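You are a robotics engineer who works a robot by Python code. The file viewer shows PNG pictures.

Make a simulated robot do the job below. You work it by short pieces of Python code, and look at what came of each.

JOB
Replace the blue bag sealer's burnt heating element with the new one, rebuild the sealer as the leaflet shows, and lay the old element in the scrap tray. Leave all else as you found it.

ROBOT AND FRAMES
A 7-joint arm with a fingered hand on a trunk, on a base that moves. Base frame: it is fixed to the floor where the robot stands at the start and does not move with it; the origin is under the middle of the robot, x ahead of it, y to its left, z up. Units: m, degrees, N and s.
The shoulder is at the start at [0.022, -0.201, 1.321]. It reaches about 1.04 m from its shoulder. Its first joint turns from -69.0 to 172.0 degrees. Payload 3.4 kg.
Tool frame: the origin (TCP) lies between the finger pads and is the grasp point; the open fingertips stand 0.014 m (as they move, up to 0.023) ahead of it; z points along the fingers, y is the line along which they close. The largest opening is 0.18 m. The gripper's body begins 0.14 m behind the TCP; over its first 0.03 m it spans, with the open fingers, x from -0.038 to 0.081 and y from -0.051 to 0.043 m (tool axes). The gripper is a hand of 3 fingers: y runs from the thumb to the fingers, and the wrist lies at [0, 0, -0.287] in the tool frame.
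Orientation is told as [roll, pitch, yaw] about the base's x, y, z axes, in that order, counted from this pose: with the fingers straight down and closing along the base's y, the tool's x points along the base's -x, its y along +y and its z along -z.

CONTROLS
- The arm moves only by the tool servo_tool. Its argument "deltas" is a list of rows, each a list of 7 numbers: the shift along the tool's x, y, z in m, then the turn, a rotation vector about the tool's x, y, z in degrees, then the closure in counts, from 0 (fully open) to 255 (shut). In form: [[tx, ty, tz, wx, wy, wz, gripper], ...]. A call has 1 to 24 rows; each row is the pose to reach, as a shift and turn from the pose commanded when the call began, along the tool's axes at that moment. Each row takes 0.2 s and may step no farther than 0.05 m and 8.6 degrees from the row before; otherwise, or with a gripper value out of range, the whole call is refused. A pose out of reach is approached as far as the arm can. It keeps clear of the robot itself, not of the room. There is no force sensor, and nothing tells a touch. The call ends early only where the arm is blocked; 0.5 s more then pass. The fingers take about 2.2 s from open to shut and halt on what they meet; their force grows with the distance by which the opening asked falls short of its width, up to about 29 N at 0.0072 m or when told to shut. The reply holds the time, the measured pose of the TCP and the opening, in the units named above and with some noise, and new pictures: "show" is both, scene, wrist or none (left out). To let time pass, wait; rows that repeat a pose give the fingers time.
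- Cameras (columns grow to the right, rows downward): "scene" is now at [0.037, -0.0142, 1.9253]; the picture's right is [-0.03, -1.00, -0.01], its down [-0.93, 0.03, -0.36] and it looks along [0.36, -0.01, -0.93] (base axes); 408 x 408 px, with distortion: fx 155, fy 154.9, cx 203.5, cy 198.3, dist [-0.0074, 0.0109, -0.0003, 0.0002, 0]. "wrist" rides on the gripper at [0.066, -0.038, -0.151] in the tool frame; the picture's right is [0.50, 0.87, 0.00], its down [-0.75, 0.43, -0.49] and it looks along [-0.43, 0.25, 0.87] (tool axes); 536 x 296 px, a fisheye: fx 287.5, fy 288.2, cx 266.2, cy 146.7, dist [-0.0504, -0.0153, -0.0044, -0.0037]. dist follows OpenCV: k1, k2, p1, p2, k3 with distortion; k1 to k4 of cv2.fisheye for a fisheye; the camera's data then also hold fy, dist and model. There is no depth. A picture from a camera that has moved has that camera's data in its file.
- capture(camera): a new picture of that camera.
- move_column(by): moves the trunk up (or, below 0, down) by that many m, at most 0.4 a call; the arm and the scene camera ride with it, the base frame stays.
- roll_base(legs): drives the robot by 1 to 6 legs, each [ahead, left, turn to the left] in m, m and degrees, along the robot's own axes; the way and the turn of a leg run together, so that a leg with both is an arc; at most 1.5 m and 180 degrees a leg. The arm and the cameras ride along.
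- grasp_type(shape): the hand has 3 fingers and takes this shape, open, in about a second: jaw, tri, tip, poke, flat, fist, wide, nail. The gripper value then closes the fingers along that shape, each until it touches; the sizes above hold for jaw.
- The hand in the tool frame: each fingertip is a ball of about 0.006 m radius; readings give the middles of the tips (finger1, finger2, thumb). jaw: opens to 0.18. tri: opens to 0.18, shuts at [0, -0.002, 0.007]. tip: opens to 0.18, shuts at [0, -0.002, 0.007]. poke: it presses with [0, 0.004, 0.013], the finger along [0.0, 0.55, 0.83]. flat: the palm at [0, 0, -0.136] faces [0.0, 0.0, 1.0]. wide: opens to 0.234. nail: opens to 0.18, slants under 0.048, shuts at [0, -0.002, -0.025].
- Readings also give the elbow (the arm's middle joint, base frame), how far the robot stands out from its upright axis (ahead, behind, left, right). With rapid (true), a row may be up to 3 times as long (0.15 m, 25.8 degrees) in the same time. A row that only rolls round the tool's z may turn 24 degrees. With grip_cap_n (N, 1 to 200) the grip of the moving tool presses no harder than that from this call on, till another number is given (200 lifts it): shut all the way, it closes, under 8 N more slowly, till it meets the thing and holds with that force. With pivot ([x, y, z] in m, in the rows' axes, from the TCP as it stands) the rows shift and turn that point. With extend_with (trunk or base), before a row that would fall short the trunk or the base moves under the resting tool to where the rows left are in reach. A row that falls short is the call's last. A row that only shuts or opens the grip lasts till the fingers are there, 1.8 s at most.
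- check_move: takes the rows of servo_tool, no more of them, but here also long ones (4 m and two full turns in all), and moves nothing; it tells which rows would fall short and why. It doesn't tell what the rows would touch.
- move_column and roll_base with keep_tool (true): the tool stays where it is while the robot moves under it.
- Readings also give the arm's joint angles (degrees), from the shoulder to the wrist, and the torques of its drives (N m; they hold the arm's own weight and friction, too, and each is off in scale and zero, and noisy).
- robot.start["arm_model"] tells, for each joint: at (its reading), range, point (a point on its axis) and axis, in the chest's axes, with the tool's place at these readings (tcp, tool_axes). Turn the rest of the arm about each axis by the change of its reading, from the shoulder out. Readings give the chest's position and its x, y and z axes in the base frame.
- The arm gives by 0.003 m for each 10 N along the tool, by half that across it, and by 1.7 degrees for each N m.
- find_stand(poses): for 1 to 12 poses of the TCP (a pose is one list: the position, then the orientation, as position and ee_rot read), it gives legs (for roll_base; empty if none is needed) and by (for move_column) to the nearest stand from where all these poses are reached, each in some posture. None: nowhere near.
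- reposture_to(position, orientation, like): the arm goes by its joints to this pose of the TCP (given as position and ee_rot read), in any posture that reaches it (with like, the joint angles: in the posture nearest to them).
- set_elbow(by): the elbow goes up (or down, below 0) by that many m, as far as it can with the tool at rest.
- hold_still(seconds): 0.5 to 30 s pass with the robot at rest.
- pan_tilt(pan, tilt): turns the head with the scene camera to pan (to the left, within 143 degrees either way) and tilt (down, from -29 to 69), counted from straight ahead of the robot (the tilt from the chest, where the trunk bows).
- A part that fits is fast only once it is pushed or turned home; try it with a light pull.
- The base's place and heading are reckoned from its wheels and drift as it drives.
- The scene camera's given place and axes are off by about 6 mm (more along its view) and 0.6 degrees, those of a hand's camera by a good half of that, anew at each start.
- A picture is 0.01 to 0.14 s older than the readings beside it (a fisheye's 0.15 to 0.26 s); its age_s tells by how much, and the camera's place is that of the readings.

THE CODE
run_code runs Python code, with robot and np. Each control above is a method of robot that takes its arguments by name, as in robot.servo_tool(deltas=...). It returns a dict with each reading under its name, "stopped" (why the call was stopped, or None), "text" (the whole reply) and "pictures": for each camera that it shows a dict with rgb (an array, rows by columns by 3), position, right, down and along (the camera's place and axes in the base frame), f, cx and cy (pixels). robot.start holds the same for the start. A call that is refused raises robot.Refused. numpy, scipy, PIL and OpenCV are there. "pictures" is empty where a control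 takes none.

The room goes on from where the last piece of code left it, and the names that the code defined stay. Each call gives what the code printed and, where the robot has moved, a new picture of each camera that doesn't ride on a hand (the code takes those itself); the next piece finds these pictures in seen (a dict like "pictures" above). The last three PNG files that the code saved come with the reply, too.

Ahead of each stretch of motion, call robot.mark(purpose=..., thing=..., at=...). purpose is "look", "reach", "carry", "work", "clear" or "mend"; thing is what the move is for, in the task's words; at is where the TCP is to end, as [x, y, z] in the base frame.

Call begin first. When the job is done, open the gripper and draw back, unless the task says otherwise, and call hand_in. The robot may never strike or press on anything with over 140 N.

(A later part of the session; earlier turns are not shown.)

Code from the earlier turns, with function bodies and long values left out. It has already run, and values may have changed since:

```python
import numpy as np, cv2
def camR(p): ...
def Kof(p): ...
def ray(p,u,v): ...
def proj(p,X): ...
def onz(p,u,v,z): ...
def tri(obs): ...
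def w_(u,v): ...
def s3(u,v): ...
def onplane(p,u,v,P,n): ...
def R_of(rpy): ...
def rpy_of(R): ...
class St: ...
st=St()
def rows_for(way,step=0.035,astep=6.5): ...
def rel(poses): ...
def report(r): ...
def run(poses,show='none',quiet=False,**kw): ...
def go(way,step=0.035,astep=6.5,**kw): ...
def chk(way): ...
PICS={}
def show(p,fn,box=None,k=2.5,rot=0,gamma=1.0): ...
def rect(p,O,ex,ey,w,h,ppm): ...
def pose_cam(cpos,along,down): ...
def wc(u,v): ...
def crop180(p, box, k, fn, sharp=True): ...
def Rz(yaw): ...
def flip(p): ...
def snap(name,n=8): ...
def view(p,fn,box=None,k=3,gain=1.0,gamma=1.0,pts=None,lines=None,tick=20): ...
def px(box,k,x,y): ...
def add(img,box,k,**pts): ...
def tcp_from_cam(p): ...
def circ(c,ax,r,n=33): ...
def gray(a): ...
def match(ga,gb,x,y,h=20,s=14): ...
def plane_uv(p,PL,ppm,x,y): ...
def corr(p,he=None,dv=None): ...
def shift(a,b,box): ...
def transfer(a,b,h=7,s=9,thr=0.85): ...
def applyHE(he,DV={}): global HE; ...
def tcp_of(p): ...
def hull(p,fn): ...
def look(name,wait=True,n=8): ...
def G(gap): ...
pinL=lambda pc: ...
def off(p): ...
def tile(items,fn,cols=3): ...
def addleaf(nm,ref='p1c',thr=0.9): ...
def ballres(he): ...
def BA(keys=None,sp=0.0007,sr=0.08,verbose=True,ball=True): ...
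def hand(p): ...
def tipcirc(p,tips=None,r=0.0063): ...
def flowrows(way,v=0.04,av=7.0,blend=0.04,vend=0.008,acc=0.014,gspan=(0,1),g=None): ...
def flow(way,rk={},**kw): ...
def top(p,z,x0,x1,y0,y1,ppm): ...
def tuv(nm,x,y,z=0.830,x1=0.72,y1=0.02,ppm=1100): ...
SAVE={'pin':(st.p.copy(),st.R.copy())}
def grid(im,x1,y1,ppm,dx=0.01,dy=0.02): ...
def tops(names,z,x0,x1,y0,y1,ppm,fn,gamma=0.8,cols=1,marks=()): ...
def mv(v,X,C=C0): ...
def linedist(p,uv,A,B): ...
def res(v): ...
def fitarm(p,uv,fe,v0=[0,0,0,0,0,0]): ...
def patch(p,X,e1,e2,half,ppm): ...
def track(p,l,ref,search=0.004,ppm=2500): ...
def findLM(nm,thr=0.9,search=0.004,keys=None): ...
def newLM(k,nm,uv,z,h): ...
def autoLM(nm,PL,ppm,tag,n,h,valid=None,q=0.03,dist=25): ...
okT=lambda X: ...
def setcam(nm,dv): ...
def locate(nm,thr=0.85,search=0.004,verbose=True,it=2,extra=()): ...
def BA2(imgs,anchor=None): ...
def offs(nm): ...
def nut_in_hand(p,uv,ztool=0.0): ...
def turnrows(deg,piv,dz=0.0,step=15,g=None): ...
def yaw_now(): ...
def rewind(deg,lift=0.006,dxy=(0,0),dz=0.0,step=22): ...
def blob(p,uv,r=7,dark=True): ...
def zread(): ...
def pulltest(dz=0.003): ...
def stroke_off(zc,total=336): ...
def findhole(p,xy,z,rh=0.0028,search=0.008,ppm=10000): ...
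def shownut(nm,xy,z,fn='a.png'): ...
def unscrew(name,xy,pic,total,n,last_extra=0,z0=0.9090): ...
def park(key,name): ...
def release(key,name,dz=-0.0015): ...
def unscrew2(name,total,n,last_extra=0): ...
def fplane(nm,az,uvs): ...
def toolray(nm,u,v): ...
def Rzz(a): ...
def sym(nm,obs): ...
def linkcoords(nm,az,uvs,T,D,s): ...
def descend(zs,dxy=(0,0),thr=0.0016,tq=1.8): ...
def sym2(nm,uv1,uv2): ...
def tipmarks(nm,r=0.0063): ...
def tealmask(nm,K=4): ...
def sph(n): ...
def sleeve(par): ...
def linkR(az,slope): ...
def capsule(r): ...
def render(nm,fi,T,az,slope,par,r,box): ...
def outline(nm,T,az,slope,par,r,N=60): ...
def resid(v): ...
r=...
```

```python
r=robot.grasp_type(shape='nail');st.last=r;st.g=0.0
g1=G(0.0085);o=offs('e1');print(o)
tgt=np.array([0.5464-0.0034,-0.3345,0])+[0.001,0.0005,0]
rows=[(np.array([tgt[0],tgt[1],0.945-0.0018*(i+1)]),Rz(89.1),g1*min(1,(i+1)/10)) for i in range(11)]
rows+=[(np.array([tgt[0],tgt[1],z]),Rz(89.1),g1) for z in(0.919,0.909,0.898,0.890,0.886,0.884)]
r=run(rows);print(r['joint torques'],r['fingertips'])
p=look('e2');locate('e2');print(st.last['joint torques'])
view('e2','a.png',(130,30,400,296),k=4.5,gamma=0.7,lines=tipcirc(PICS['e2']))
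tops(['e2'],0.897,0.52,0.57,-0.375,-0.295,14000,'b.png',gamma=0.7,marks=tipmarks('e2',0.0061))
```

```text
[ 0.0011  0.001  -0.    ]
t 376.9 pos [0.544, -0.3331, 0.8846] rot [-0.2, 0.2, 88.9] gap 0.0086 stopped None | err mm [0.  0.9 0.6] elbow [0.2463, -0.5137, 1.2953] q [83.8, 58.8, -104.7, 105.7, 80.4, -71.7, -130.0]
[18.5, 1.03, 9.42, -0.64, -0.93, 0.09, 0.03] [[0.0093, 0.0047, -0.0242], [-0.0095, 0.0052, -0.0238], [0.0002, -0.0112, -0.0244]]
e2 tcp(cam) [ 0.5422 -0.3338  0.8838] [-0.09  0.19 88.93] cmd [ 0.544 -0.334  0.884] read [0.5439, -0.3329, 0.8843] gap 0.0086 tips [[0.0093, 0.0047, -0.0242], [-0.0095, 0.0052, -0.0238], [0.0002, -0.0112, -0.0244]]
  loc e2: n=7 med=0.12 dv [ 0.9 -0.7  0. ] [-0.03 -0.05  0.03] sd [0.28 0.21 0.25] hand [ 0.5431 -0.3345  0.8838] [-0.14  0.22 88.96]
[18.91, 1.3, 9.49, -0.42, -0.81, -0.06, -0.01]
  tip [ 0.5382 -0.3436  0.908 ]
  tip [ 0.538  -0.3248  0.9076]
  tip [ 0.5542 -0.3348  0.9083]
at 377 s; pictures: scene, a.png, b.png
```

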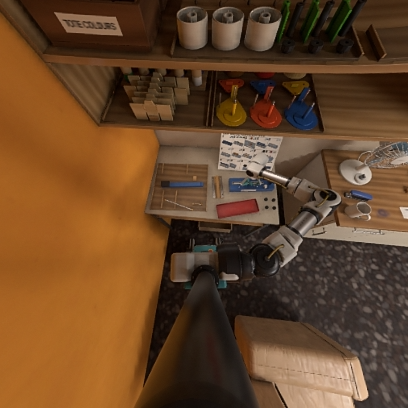

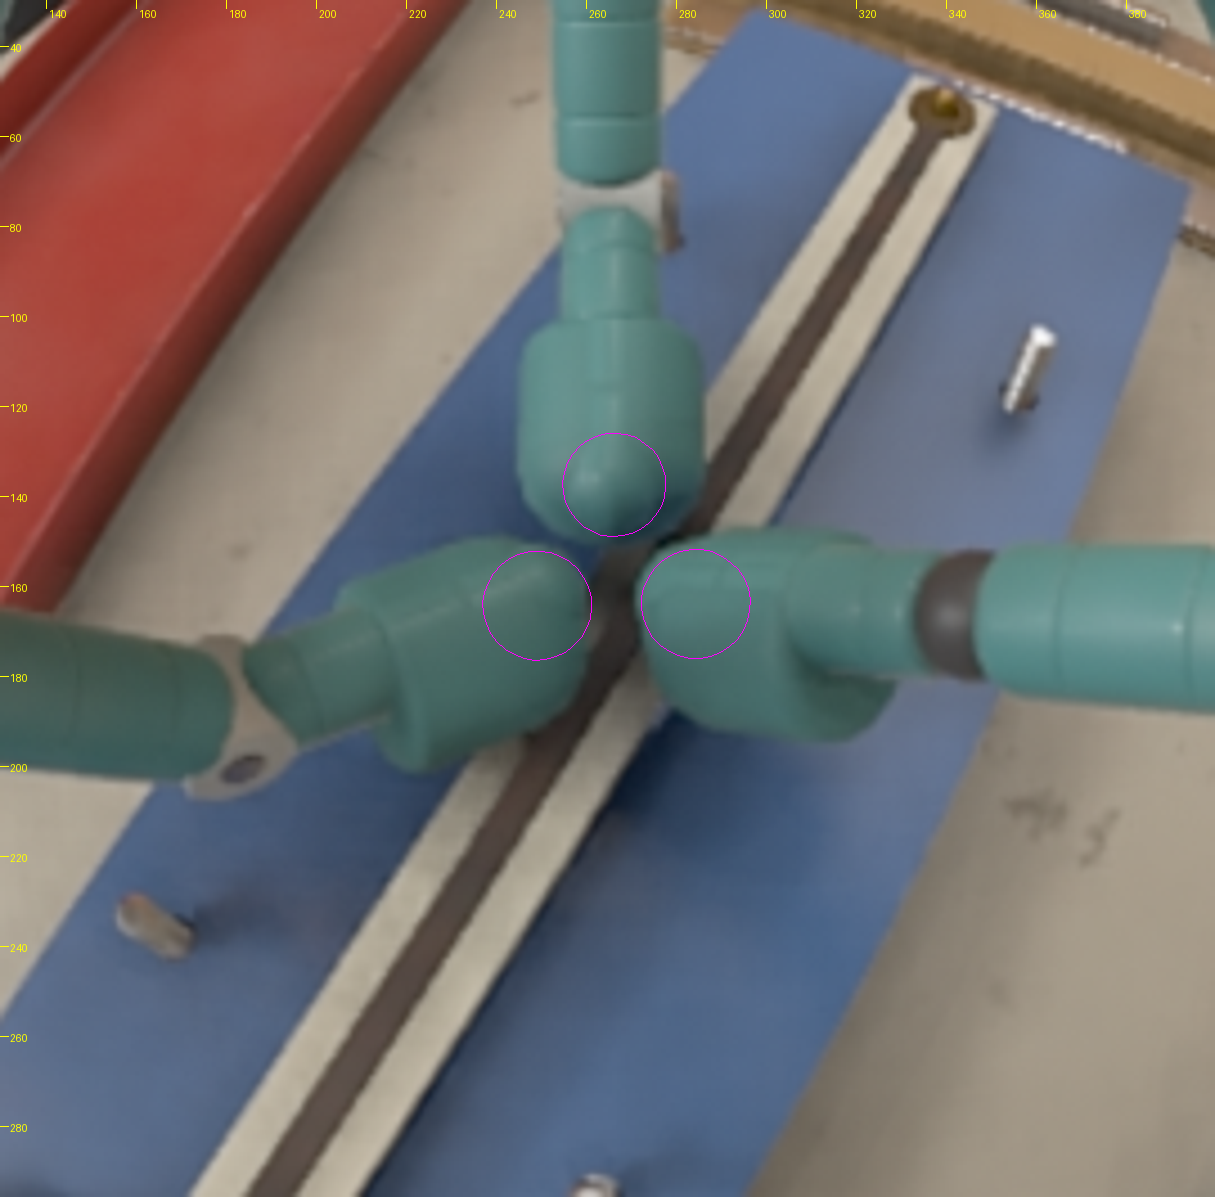

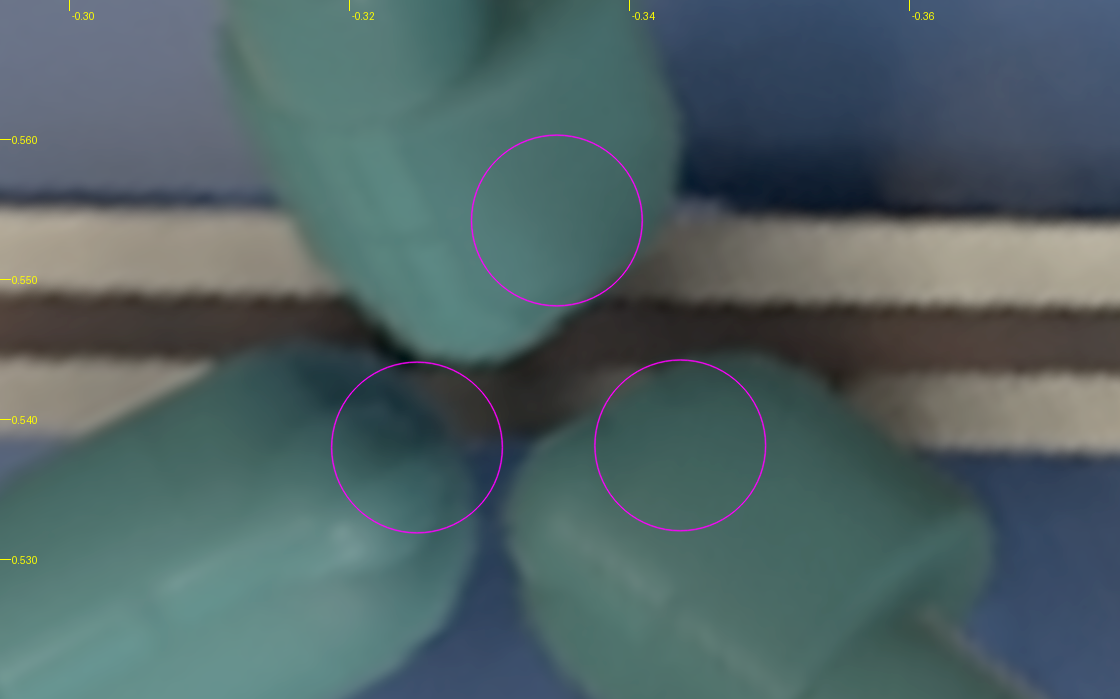

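```python
r=descend([0.880,0.878,0.8765,0.875,0.8735],thr=0.0008,tq=1.0)
p=look('e3');locate('e3');print(st.last['joint torques'])
tile([('e2',(190,80,340,215),6,dict(gamma=0.5,tick=10)),('e3',(190,80,340,215),6,dict(gamma=0.5,tick=10))],'a.png',cols=2)
tops(['e3'],0.897,0.52,0.57,-0.375,-0.295,14000,'b.png',gamma=0.7,marks=tipmarks('e3',0.0061))
```

```text
cmd z 0.8800 read 0.8801 err 0.1 tq [18.87, 1.56, 9.78, -0.2] tips z [-0.0242, -0.0238, -0.0244]
  cmd z 0.8780 read 0.8792 err 1.2 tq [18.29, 1.32, 9.59, -0.54] tips z [-0.0242, -0.0238, -0.0244]
  cmd z 0.8765 read 0.8768 err 0.3 tq [16.82, 1.3, 8.64, -0.67] tips z [-0.0242, -0.0238, -0.0251]
  cmd z 0.8750 read 0.8767 err 1.7 tq [16.19, 1.73, 8.06, 0.16] tips z [-0.0242, -0.0238, -0.0251]
e3 tcp(cam) [ 0.5441 -0.3349  0.8776] [-0.21  0.21 88.88] cmd [ 0.544 -0.334  0.875] read [0.5445, -0.3333, 0.8766] gap 0.0086 tips [[0.0093, 0.0047, -0.0242], [-0.0095, 0.0052, -0.0238], [0.0002, -0.0105, -0.0251]]
  loc e3: n=7 med=0.17 dv [ 0.   0.6 -0.8] [ 0.03 -0.05  0.07] sd [0.26 0.2  0.25] hand [ 0.5442 -0.3343  0.8768] [-0.26  0.17 88.95]
[16.13, 1.81, 7.55, -0.01, -0.22, -0.13, -0.06]
  tip [ 0.5392 -0.3434  0.901 ]
  tip [ 0.539  -0.3246  0.9006]
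  tip [ 0.5545 -0.3346  0.902 ]
at 380 s; pictures: scene, a.png, b.png
```

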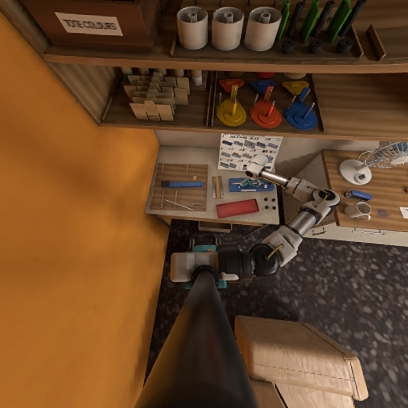

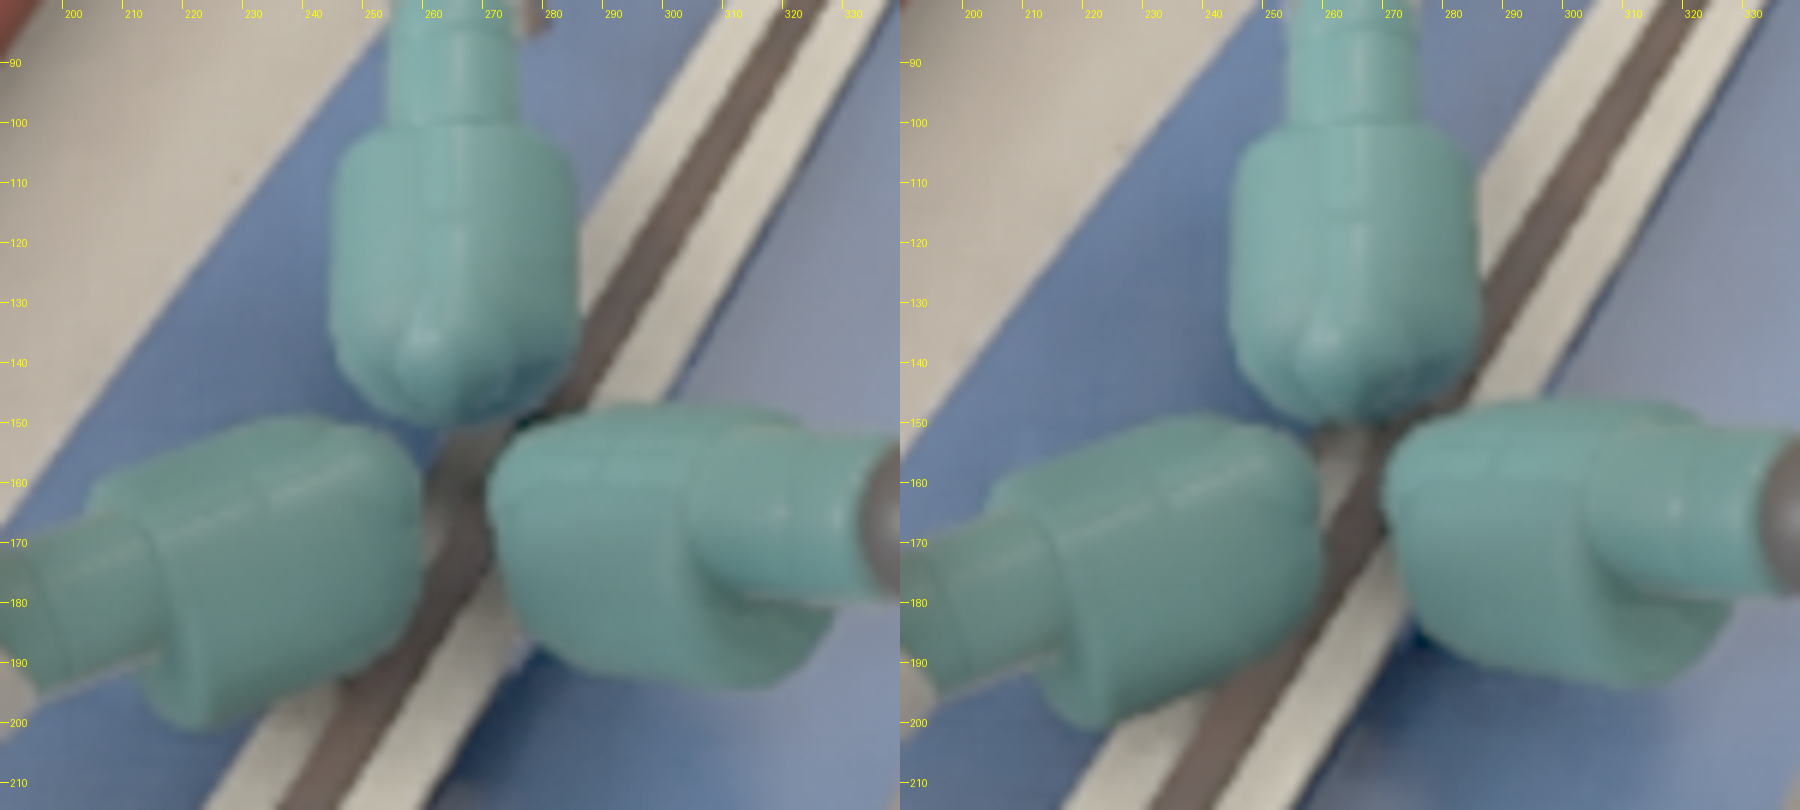

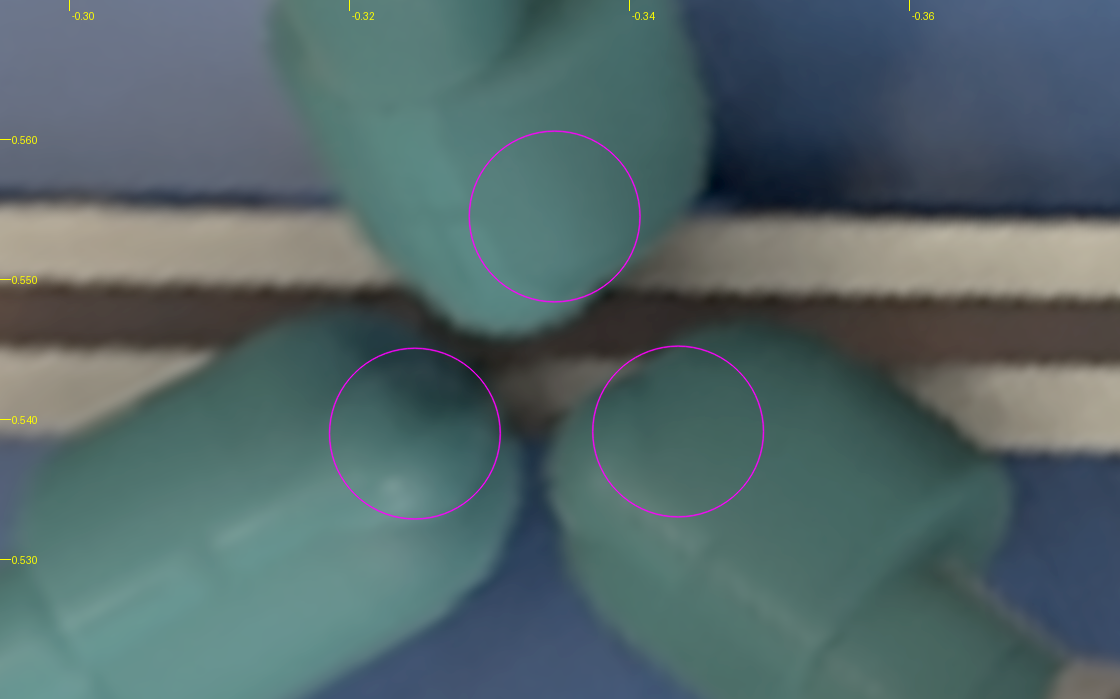

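```python
r=run([(st.p,st.R,255.0)],grip_cap_n=5);print(r['joint torques'][:4],r['fingertips'])
p=look('e4');locate('e4');print(st.last['joint torques'])
tile([('e3',(160,30,380,296),4,dict(gamma=0.6,tick=10)),('e4',(160,30,380,296),4,dict(gamma=0.6,tick=10))],'a.png',cols=2)
tops(['e4'],0.897,0.52,0.57,-0.375,-0.295,14000,'b.png',gamma=0.7,marks=tipmarks('e4',0.0061))
```

```text
t 380.8 pos [0.5445, -0.3331, 0.8767] rot [-0.3, 0.2, 88.9] gap 0.0019 stopped None | err mm [0.5 0.9 1.7] elbow [0.2492, -0.5125, 1.2885] q [83.0, 58.5, -104.7, 105.0, 79.8, -71.0, -130.0]
[15.87, 1.7, 7.67, -0.18] [[0.0047, 0.0055, -0.0246], [-0.0046, 0.0052, -0.0255], [-0.0003, -0.0064, -0.0261]]
e4 tcp(cam) [ 0.5441 -0.3347  0.8777] [-0.2   0.23 88.9 ] cmd [ 0.544 -0.334  0.875] read [0.5444, -0.3331, 0.8767] gap 0.0019 tips [[0.0047, 0.0055, -0.0246], [-0.0046, 0.0052, -0.0255], [-0.0003, -0.0064, -0.0261]]
  loc e4: n=7 med=0.17 dv [-0.   0.6 -0.8] [ 0.02 -0.06  0.07] sd [0.26 0.2  0.25] hand [ 0.5441 -0.3341  0.8769] [-0.26  0.2  88.97]
[15.95, 2.22, 7.73, -0.39, -0.41, -0.12, 0.02]
  tip [ 0.5384 -0.3386  0.9015]
  tip [ 0.5388 -0.3293  0.9024]
  tip [ 0.5503 -0.3338  0.9031]
at 381 s; pictures: scene, a.png, b.png
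```

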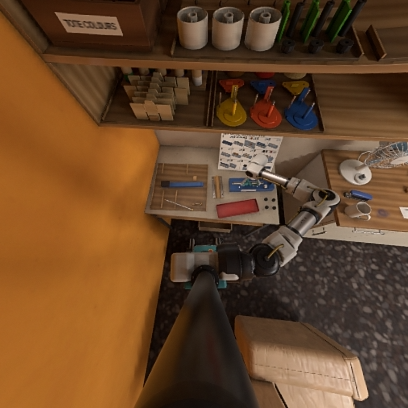

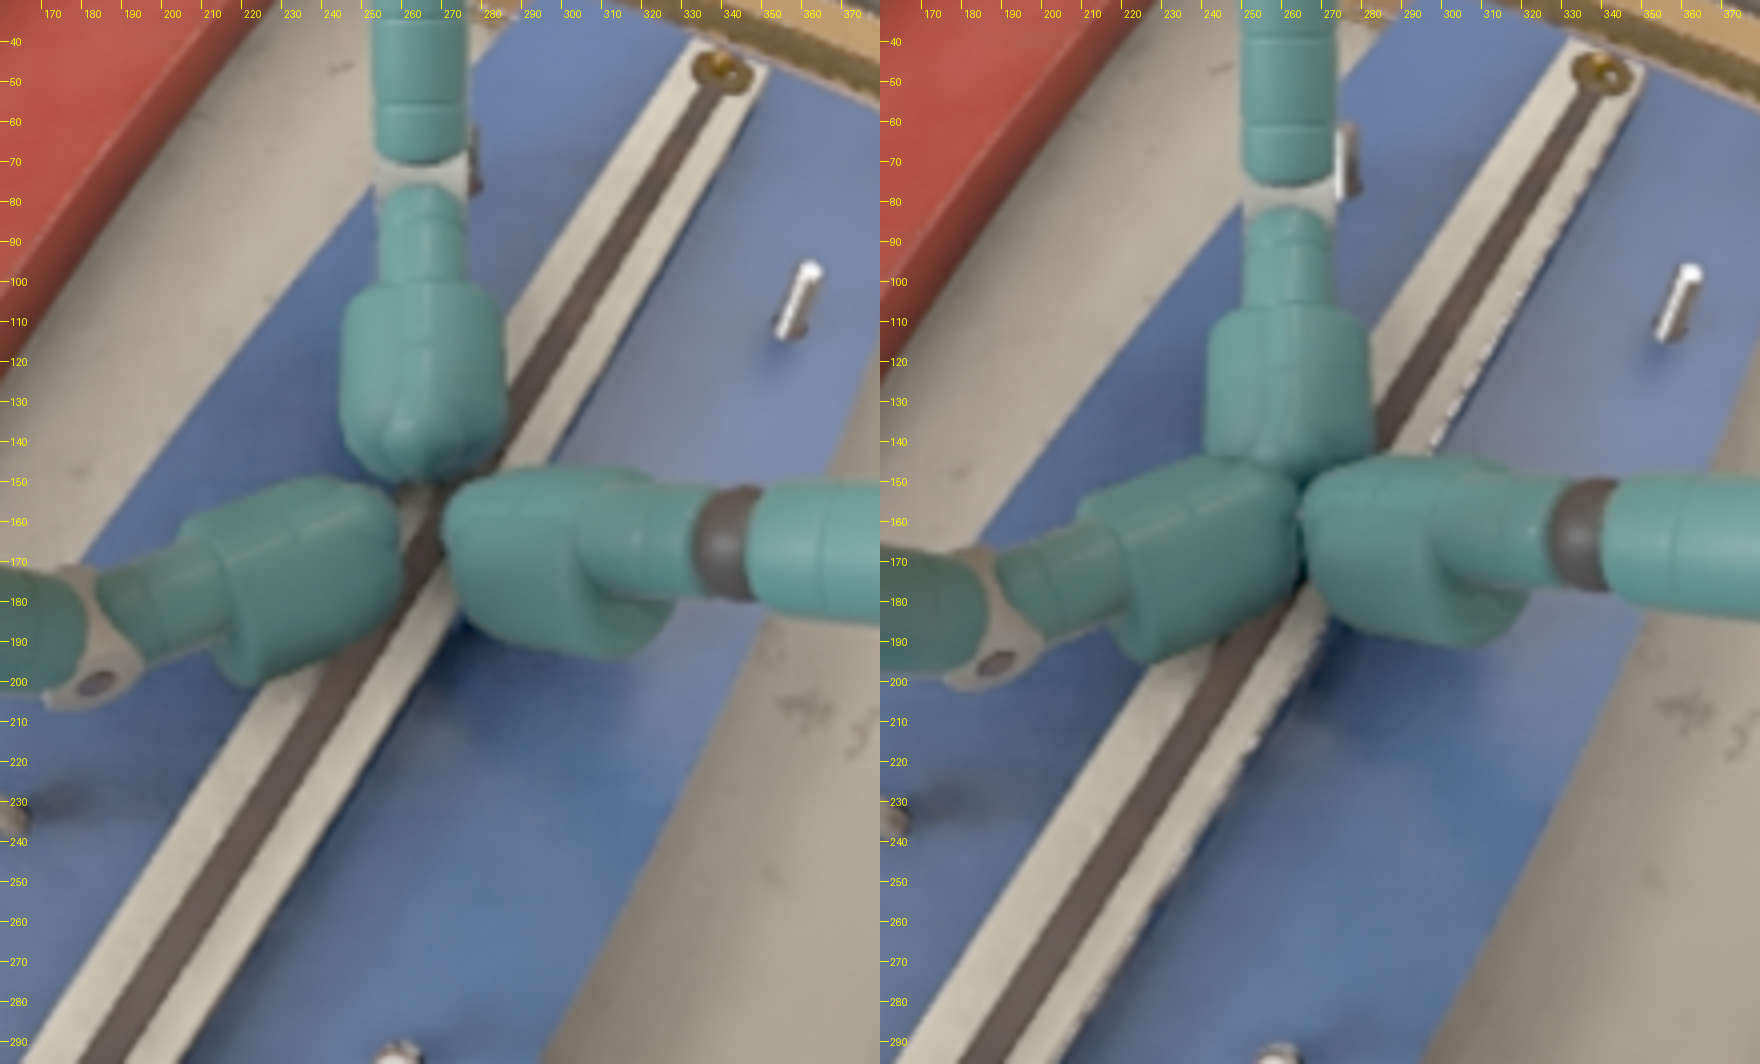

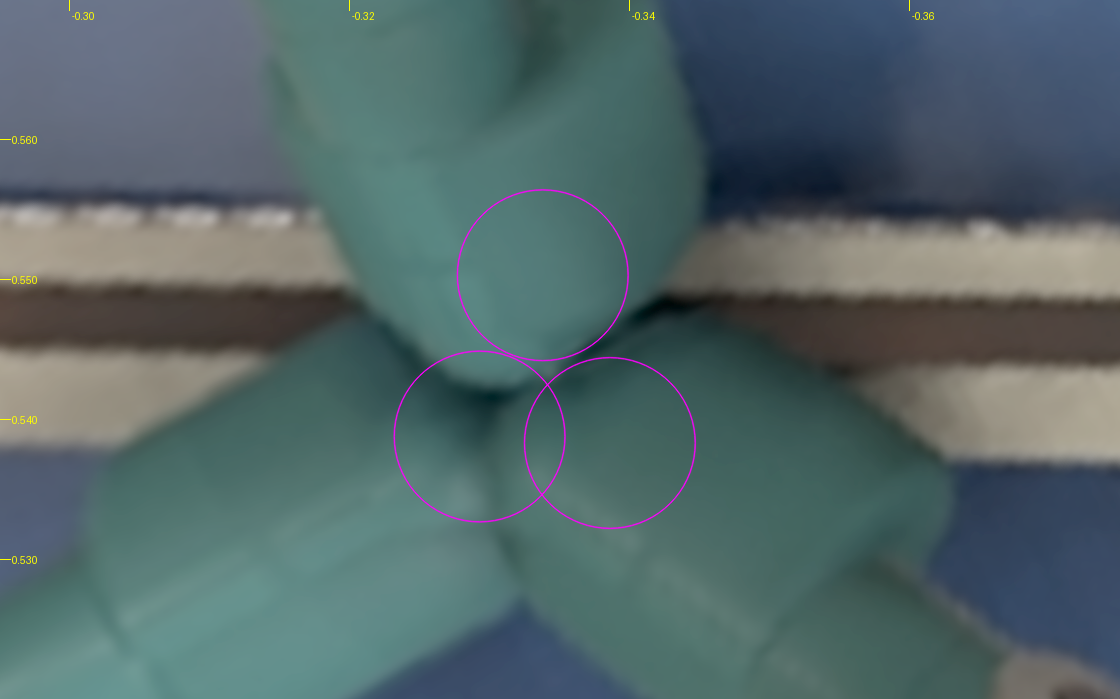

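```python
robot.mark(purpose='carry',thing='burnt heating element',at=[0.385,-0.26,0.83])
r=run([(st.p+[0,0,d],st.R,255.0) for d in(0.004,0.010)]);print(r['joint torques'][:4],r['fingertips'])
p=look('e5');locate('e5');print(st.last['joint torques'])
tile([('e4',(160,30,380,296),4,dict(gamma=0.6,tick=10)),('e5',(160,30,380,296),4,dict(gamma=0.6,tick=10))],'a.png',cols=2)
tops(['e2','e3','e4','e5'],0.8955,0.53,0.565,-0.39,-0.21,8000,'b.png',gamma=0.7)
```

```text
t 382.2 pos [0.5431, -0.3335, 0.8859] rot [-0.1, 0.2, 88.9] gap 0.001 stopped None | err mm [-0.9  0.5  0.9] elbow [0.2454, -0.513, 1.2938] q [83.6, 59.0, -104.3, 105.8, 80.3, -72.0, -130.0]
[19.34, 1.31, 10.14, -0.33] [[0.0051, 0.0018, -0.0254], [-0.006, 0.0044, -0.0245], [-0.0005, -0.0071, -0.0248]]
e5 tcp(cam) [ 0.5434 -0.3347  0.8855] [-0.12  0.2  88.9 ] cmd [ 0.544 -0.334  0.885] read [0.5433, -0.3332, 0.8862] gap 0.001 tips [[0.0051, 0.0018, -0.0254], [-0.006, 0.0044, -0.0245], [-0.0005, -0.0071, -0.0248]]
  loc e5: n=7 med=0.13 dv [-0.7  0.3 -0.5] [-0.05 -0.02  0.03] sd [0.28 0.21 0.25] hand [ 0.5427 -0.3344  0.885 ] [-0.14  0.25 88.93]
[19.35, 1.07, 9.85, -0.7, -0.86, -0.03, 0.01]
at 383 s; pictures: scene, a.png, b.png
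```

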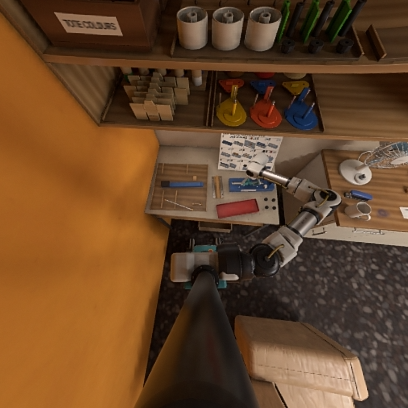

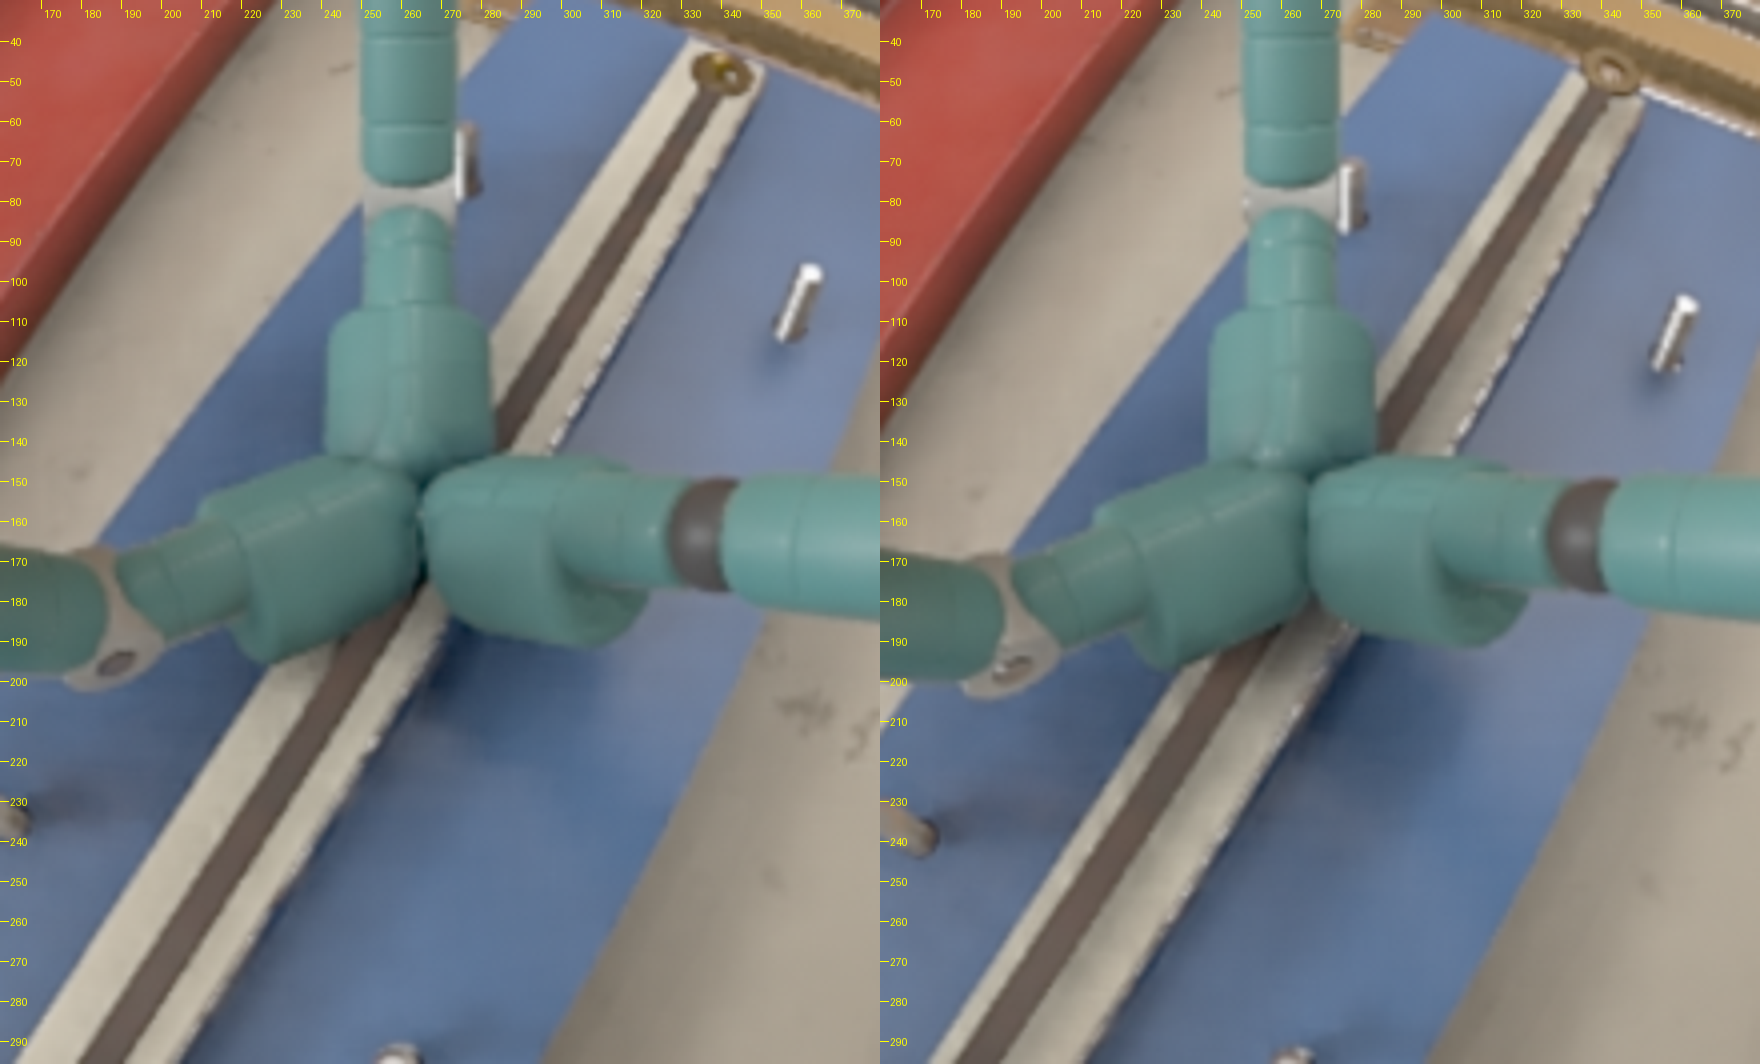

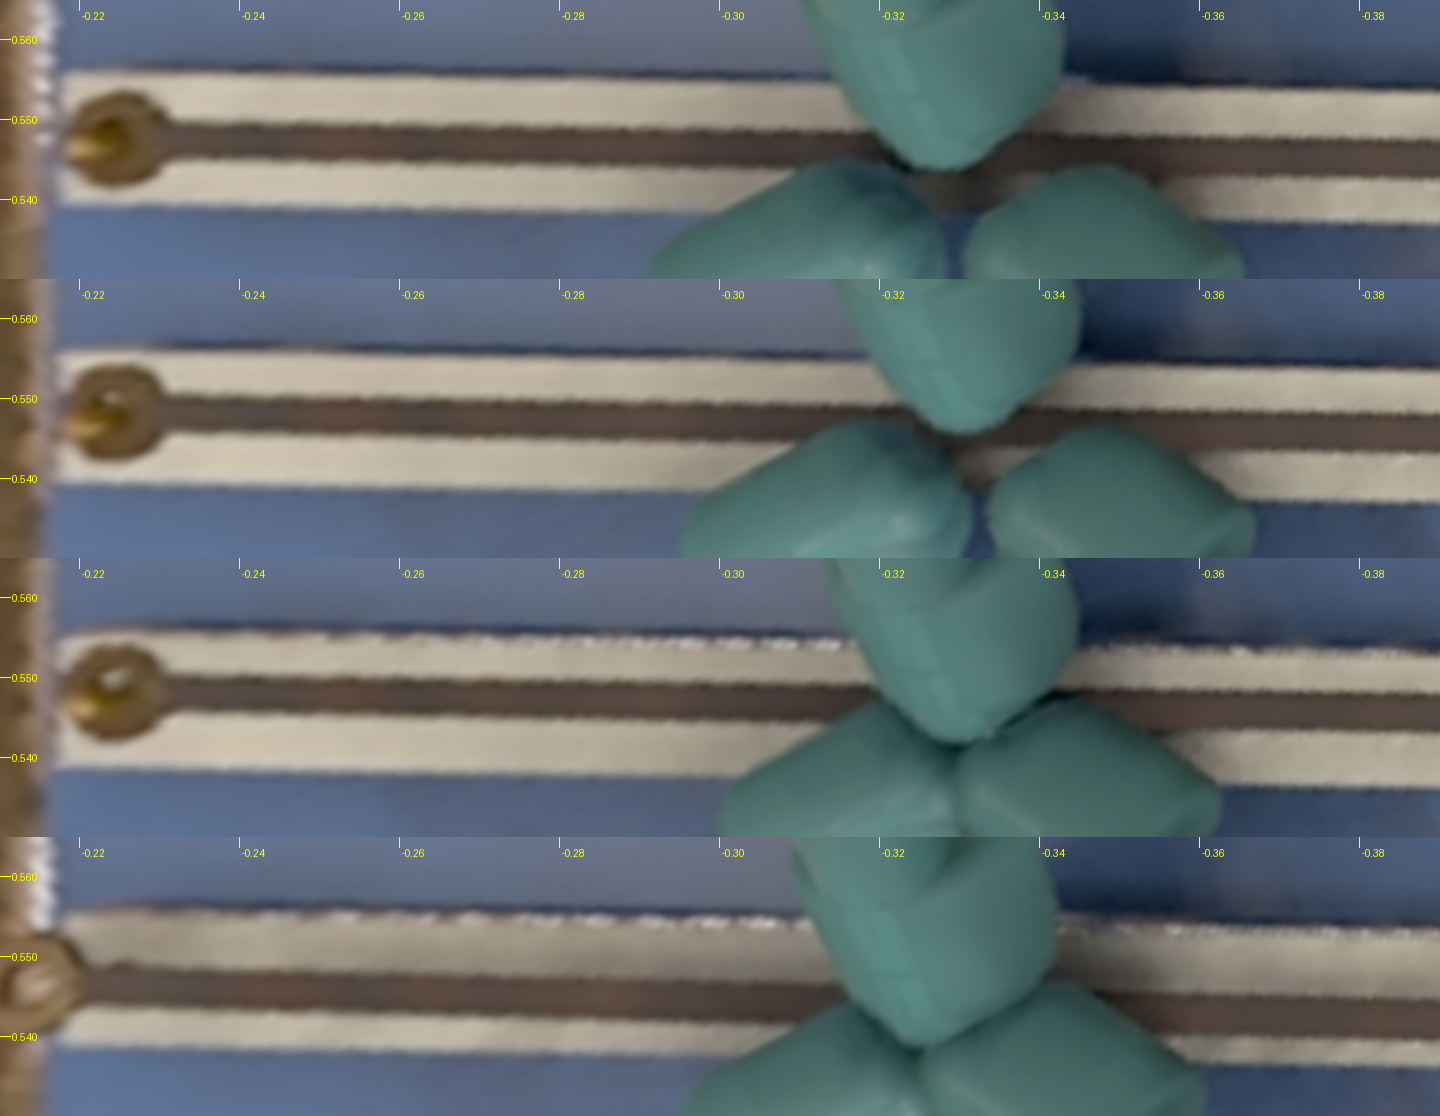

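```python
tops(['e1','c1'],0.8325,0.28,0.47,-0.45,-0.05,3000,'a.png',gamma=0.8)
tops(['e1','c1','n27'],0.852,0.28,0.47,-0.45,-0.05,3000,'b.png',gamma=0.8)
```

```text
at 383 s; pictures: a.png, b.png
```

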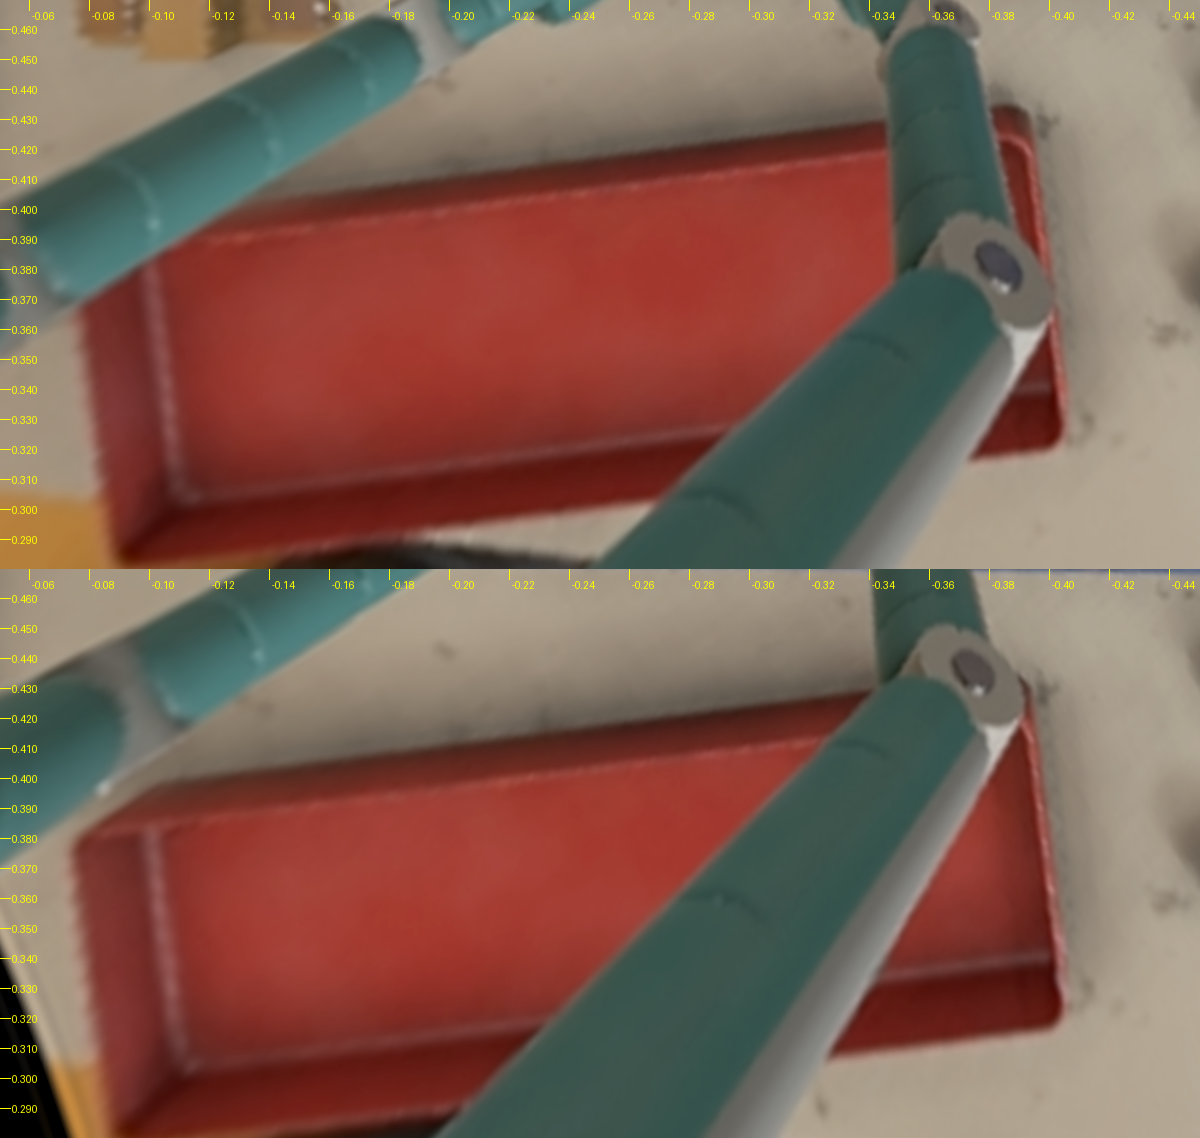

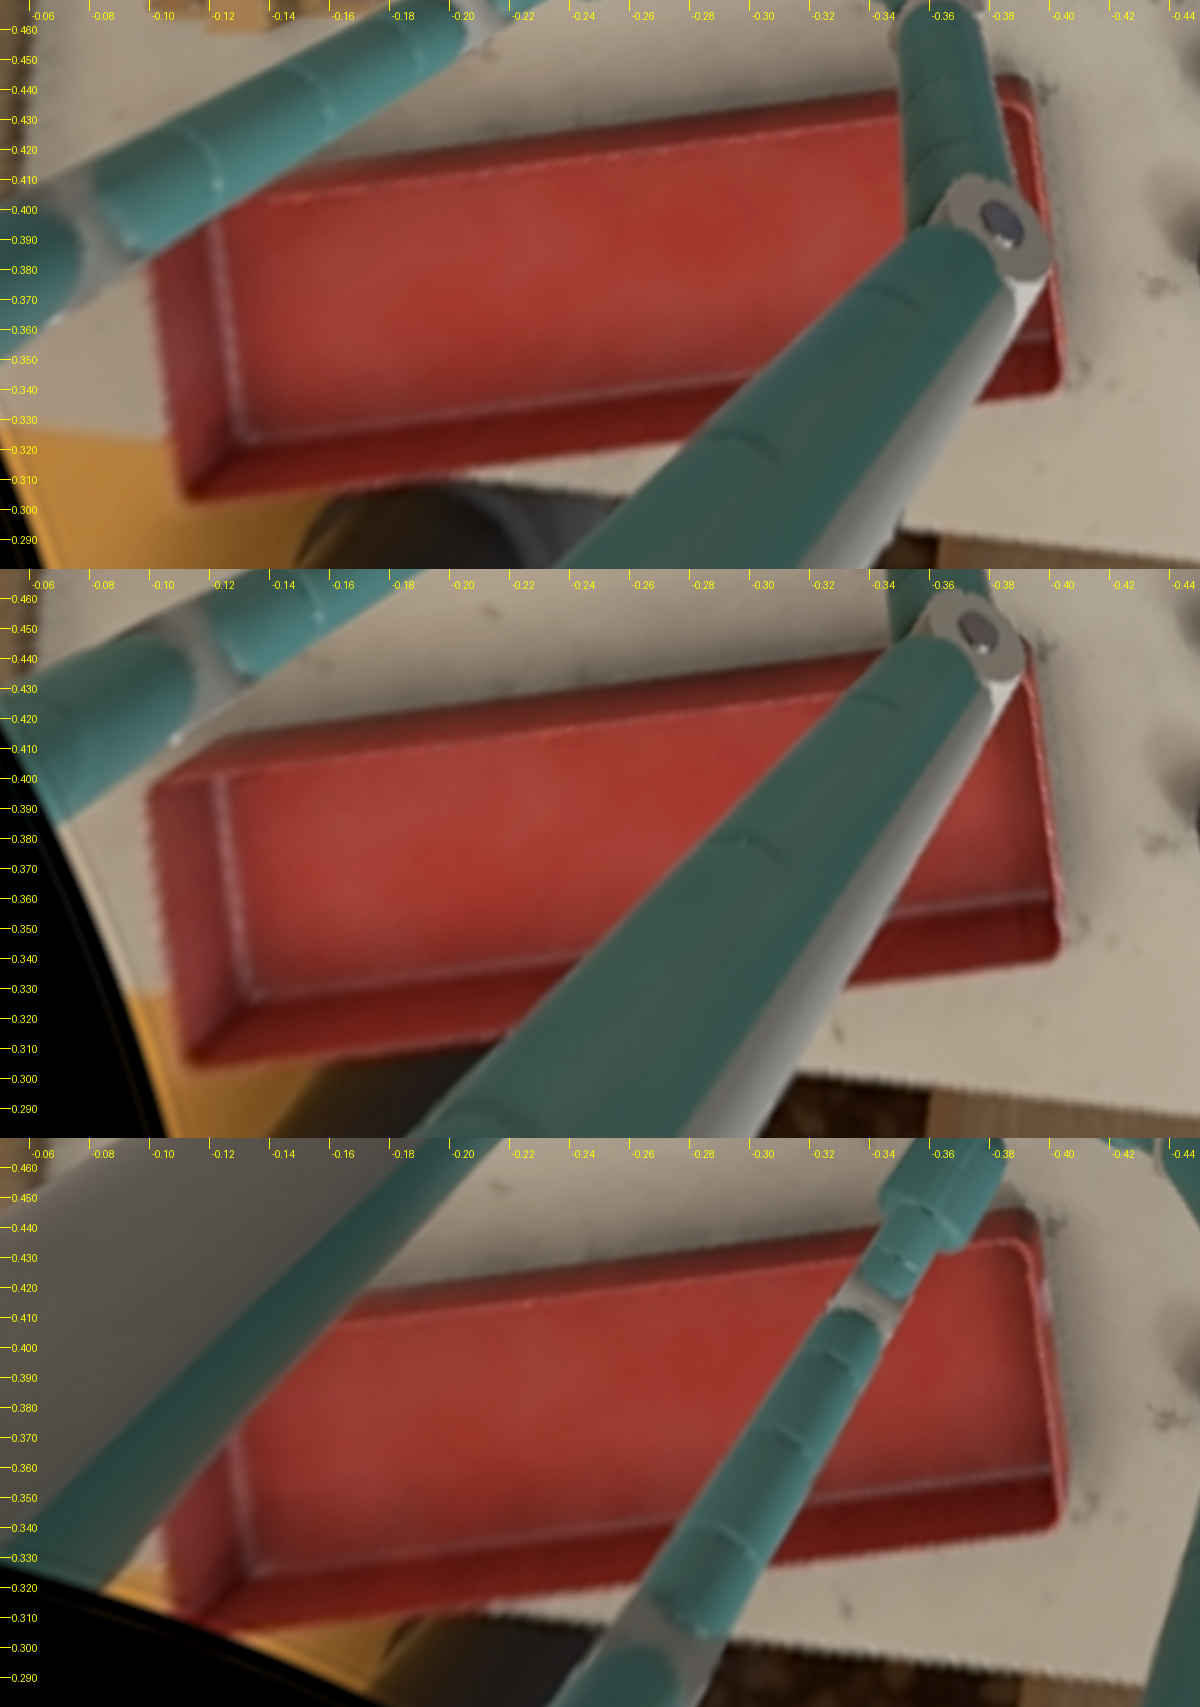

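```python
robot.mark(purpose='carry',thing='burnt heating element',at=[0.368,-0.2515,0.816])
r=flow([([0.543,-0.334,0.915],None),([0.368,-0.2515,0.905],Rz(96.4)),([0.368,-0.2515,0.8165],Rz(96.4))],v=0.036,av=7.5,vend=0.003,acc=0.010,blend=0.03)
print(r['joint torques'][:4],r['fingertips'])
p=look('e6',wait=False)
view('e6','a.png',k=2.5,gamma=0.7)
```

```text
t 385.5 pos [0.3684, -0.2501, 0.8179] rot [0.1, -0.1, 96.6] gap 0.001 stopped None | err mm [0.4 1.4 1.4] elbow [0.2017, -0.5346, 1.2544] q [73.1, 64.7, -113.6, 132.8, 55.9, -68.2, -109.9]
[12.64, 3.93, 7.12, 2.5] [[0.0051, 0.0018, -0.0254], [-0.006, 0.0044, -0.0245], [-0.0005, -0.0071, -0.0248]]
e6 tcp(cam) [ 0.368  -0.2509  0.817 ] [ 0.01 -0.05 96.53] cmd [ 0.368  -0.2515  0.8165] read [0.3684, -0.2501, 0.8179] gap 0.001 tips [[0.0051, 0.0018, -0.0254], [-0.006, 0.0044, -0.0245], [-0.0005, -0.0071, -0.0248]]
at 385 s; pictures: scene, a.png
```

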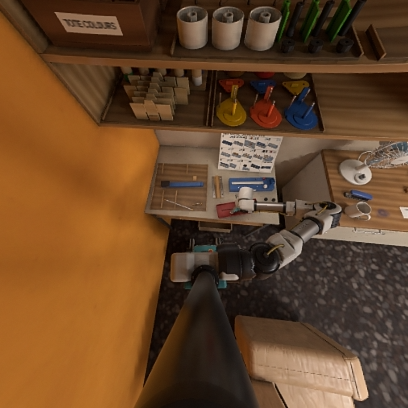

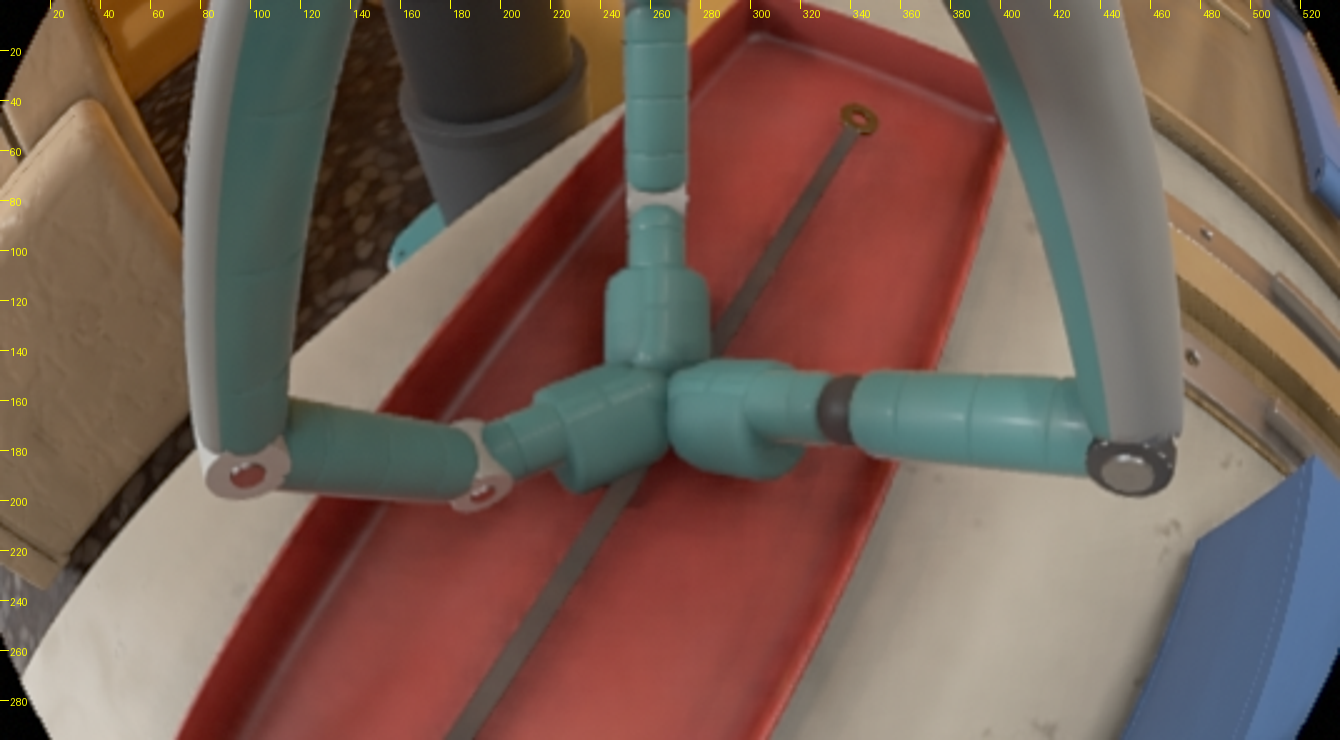

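```python
r=run([(st.p+[0,0,-0.0018],st.R,255.0)],quiet=True);print(r['position'],r['joint torques'][:4])
robot.mark(purpose='clear',thing='burnt heating element',at=[0.368,-0.2515,0.86])
r=run([(st.p,st.R,G(0.016)),(st.p+[0,0,0.004],st.R,G(0.016)),(st.p+[0,0,0.012],st.R,G(0.016))],quiet=True)
p=look('e7',wait=False)
view('e7','a.png',k=2.5,gamma=0.7)
```

```text
[0.3691, -0.2497, 0.816] [12.84, 3.4, 7.11, 2.72]
e7 tcp(cam) [ 0.3669 -0.2513  0.8273] [ 0.01 -0.12 96.42] cmd [ 0.368  -0.2515  0.8267] read [0.3676, -0.2504, 0.8278] gap 0.0156 tips [[0.0118, 0.0064, -0.0255], [-0.012, 0.0079, -0.0239], [0.0006, -0.0139, -0.025]]
at 388 s; pictures: scene, a.png
```

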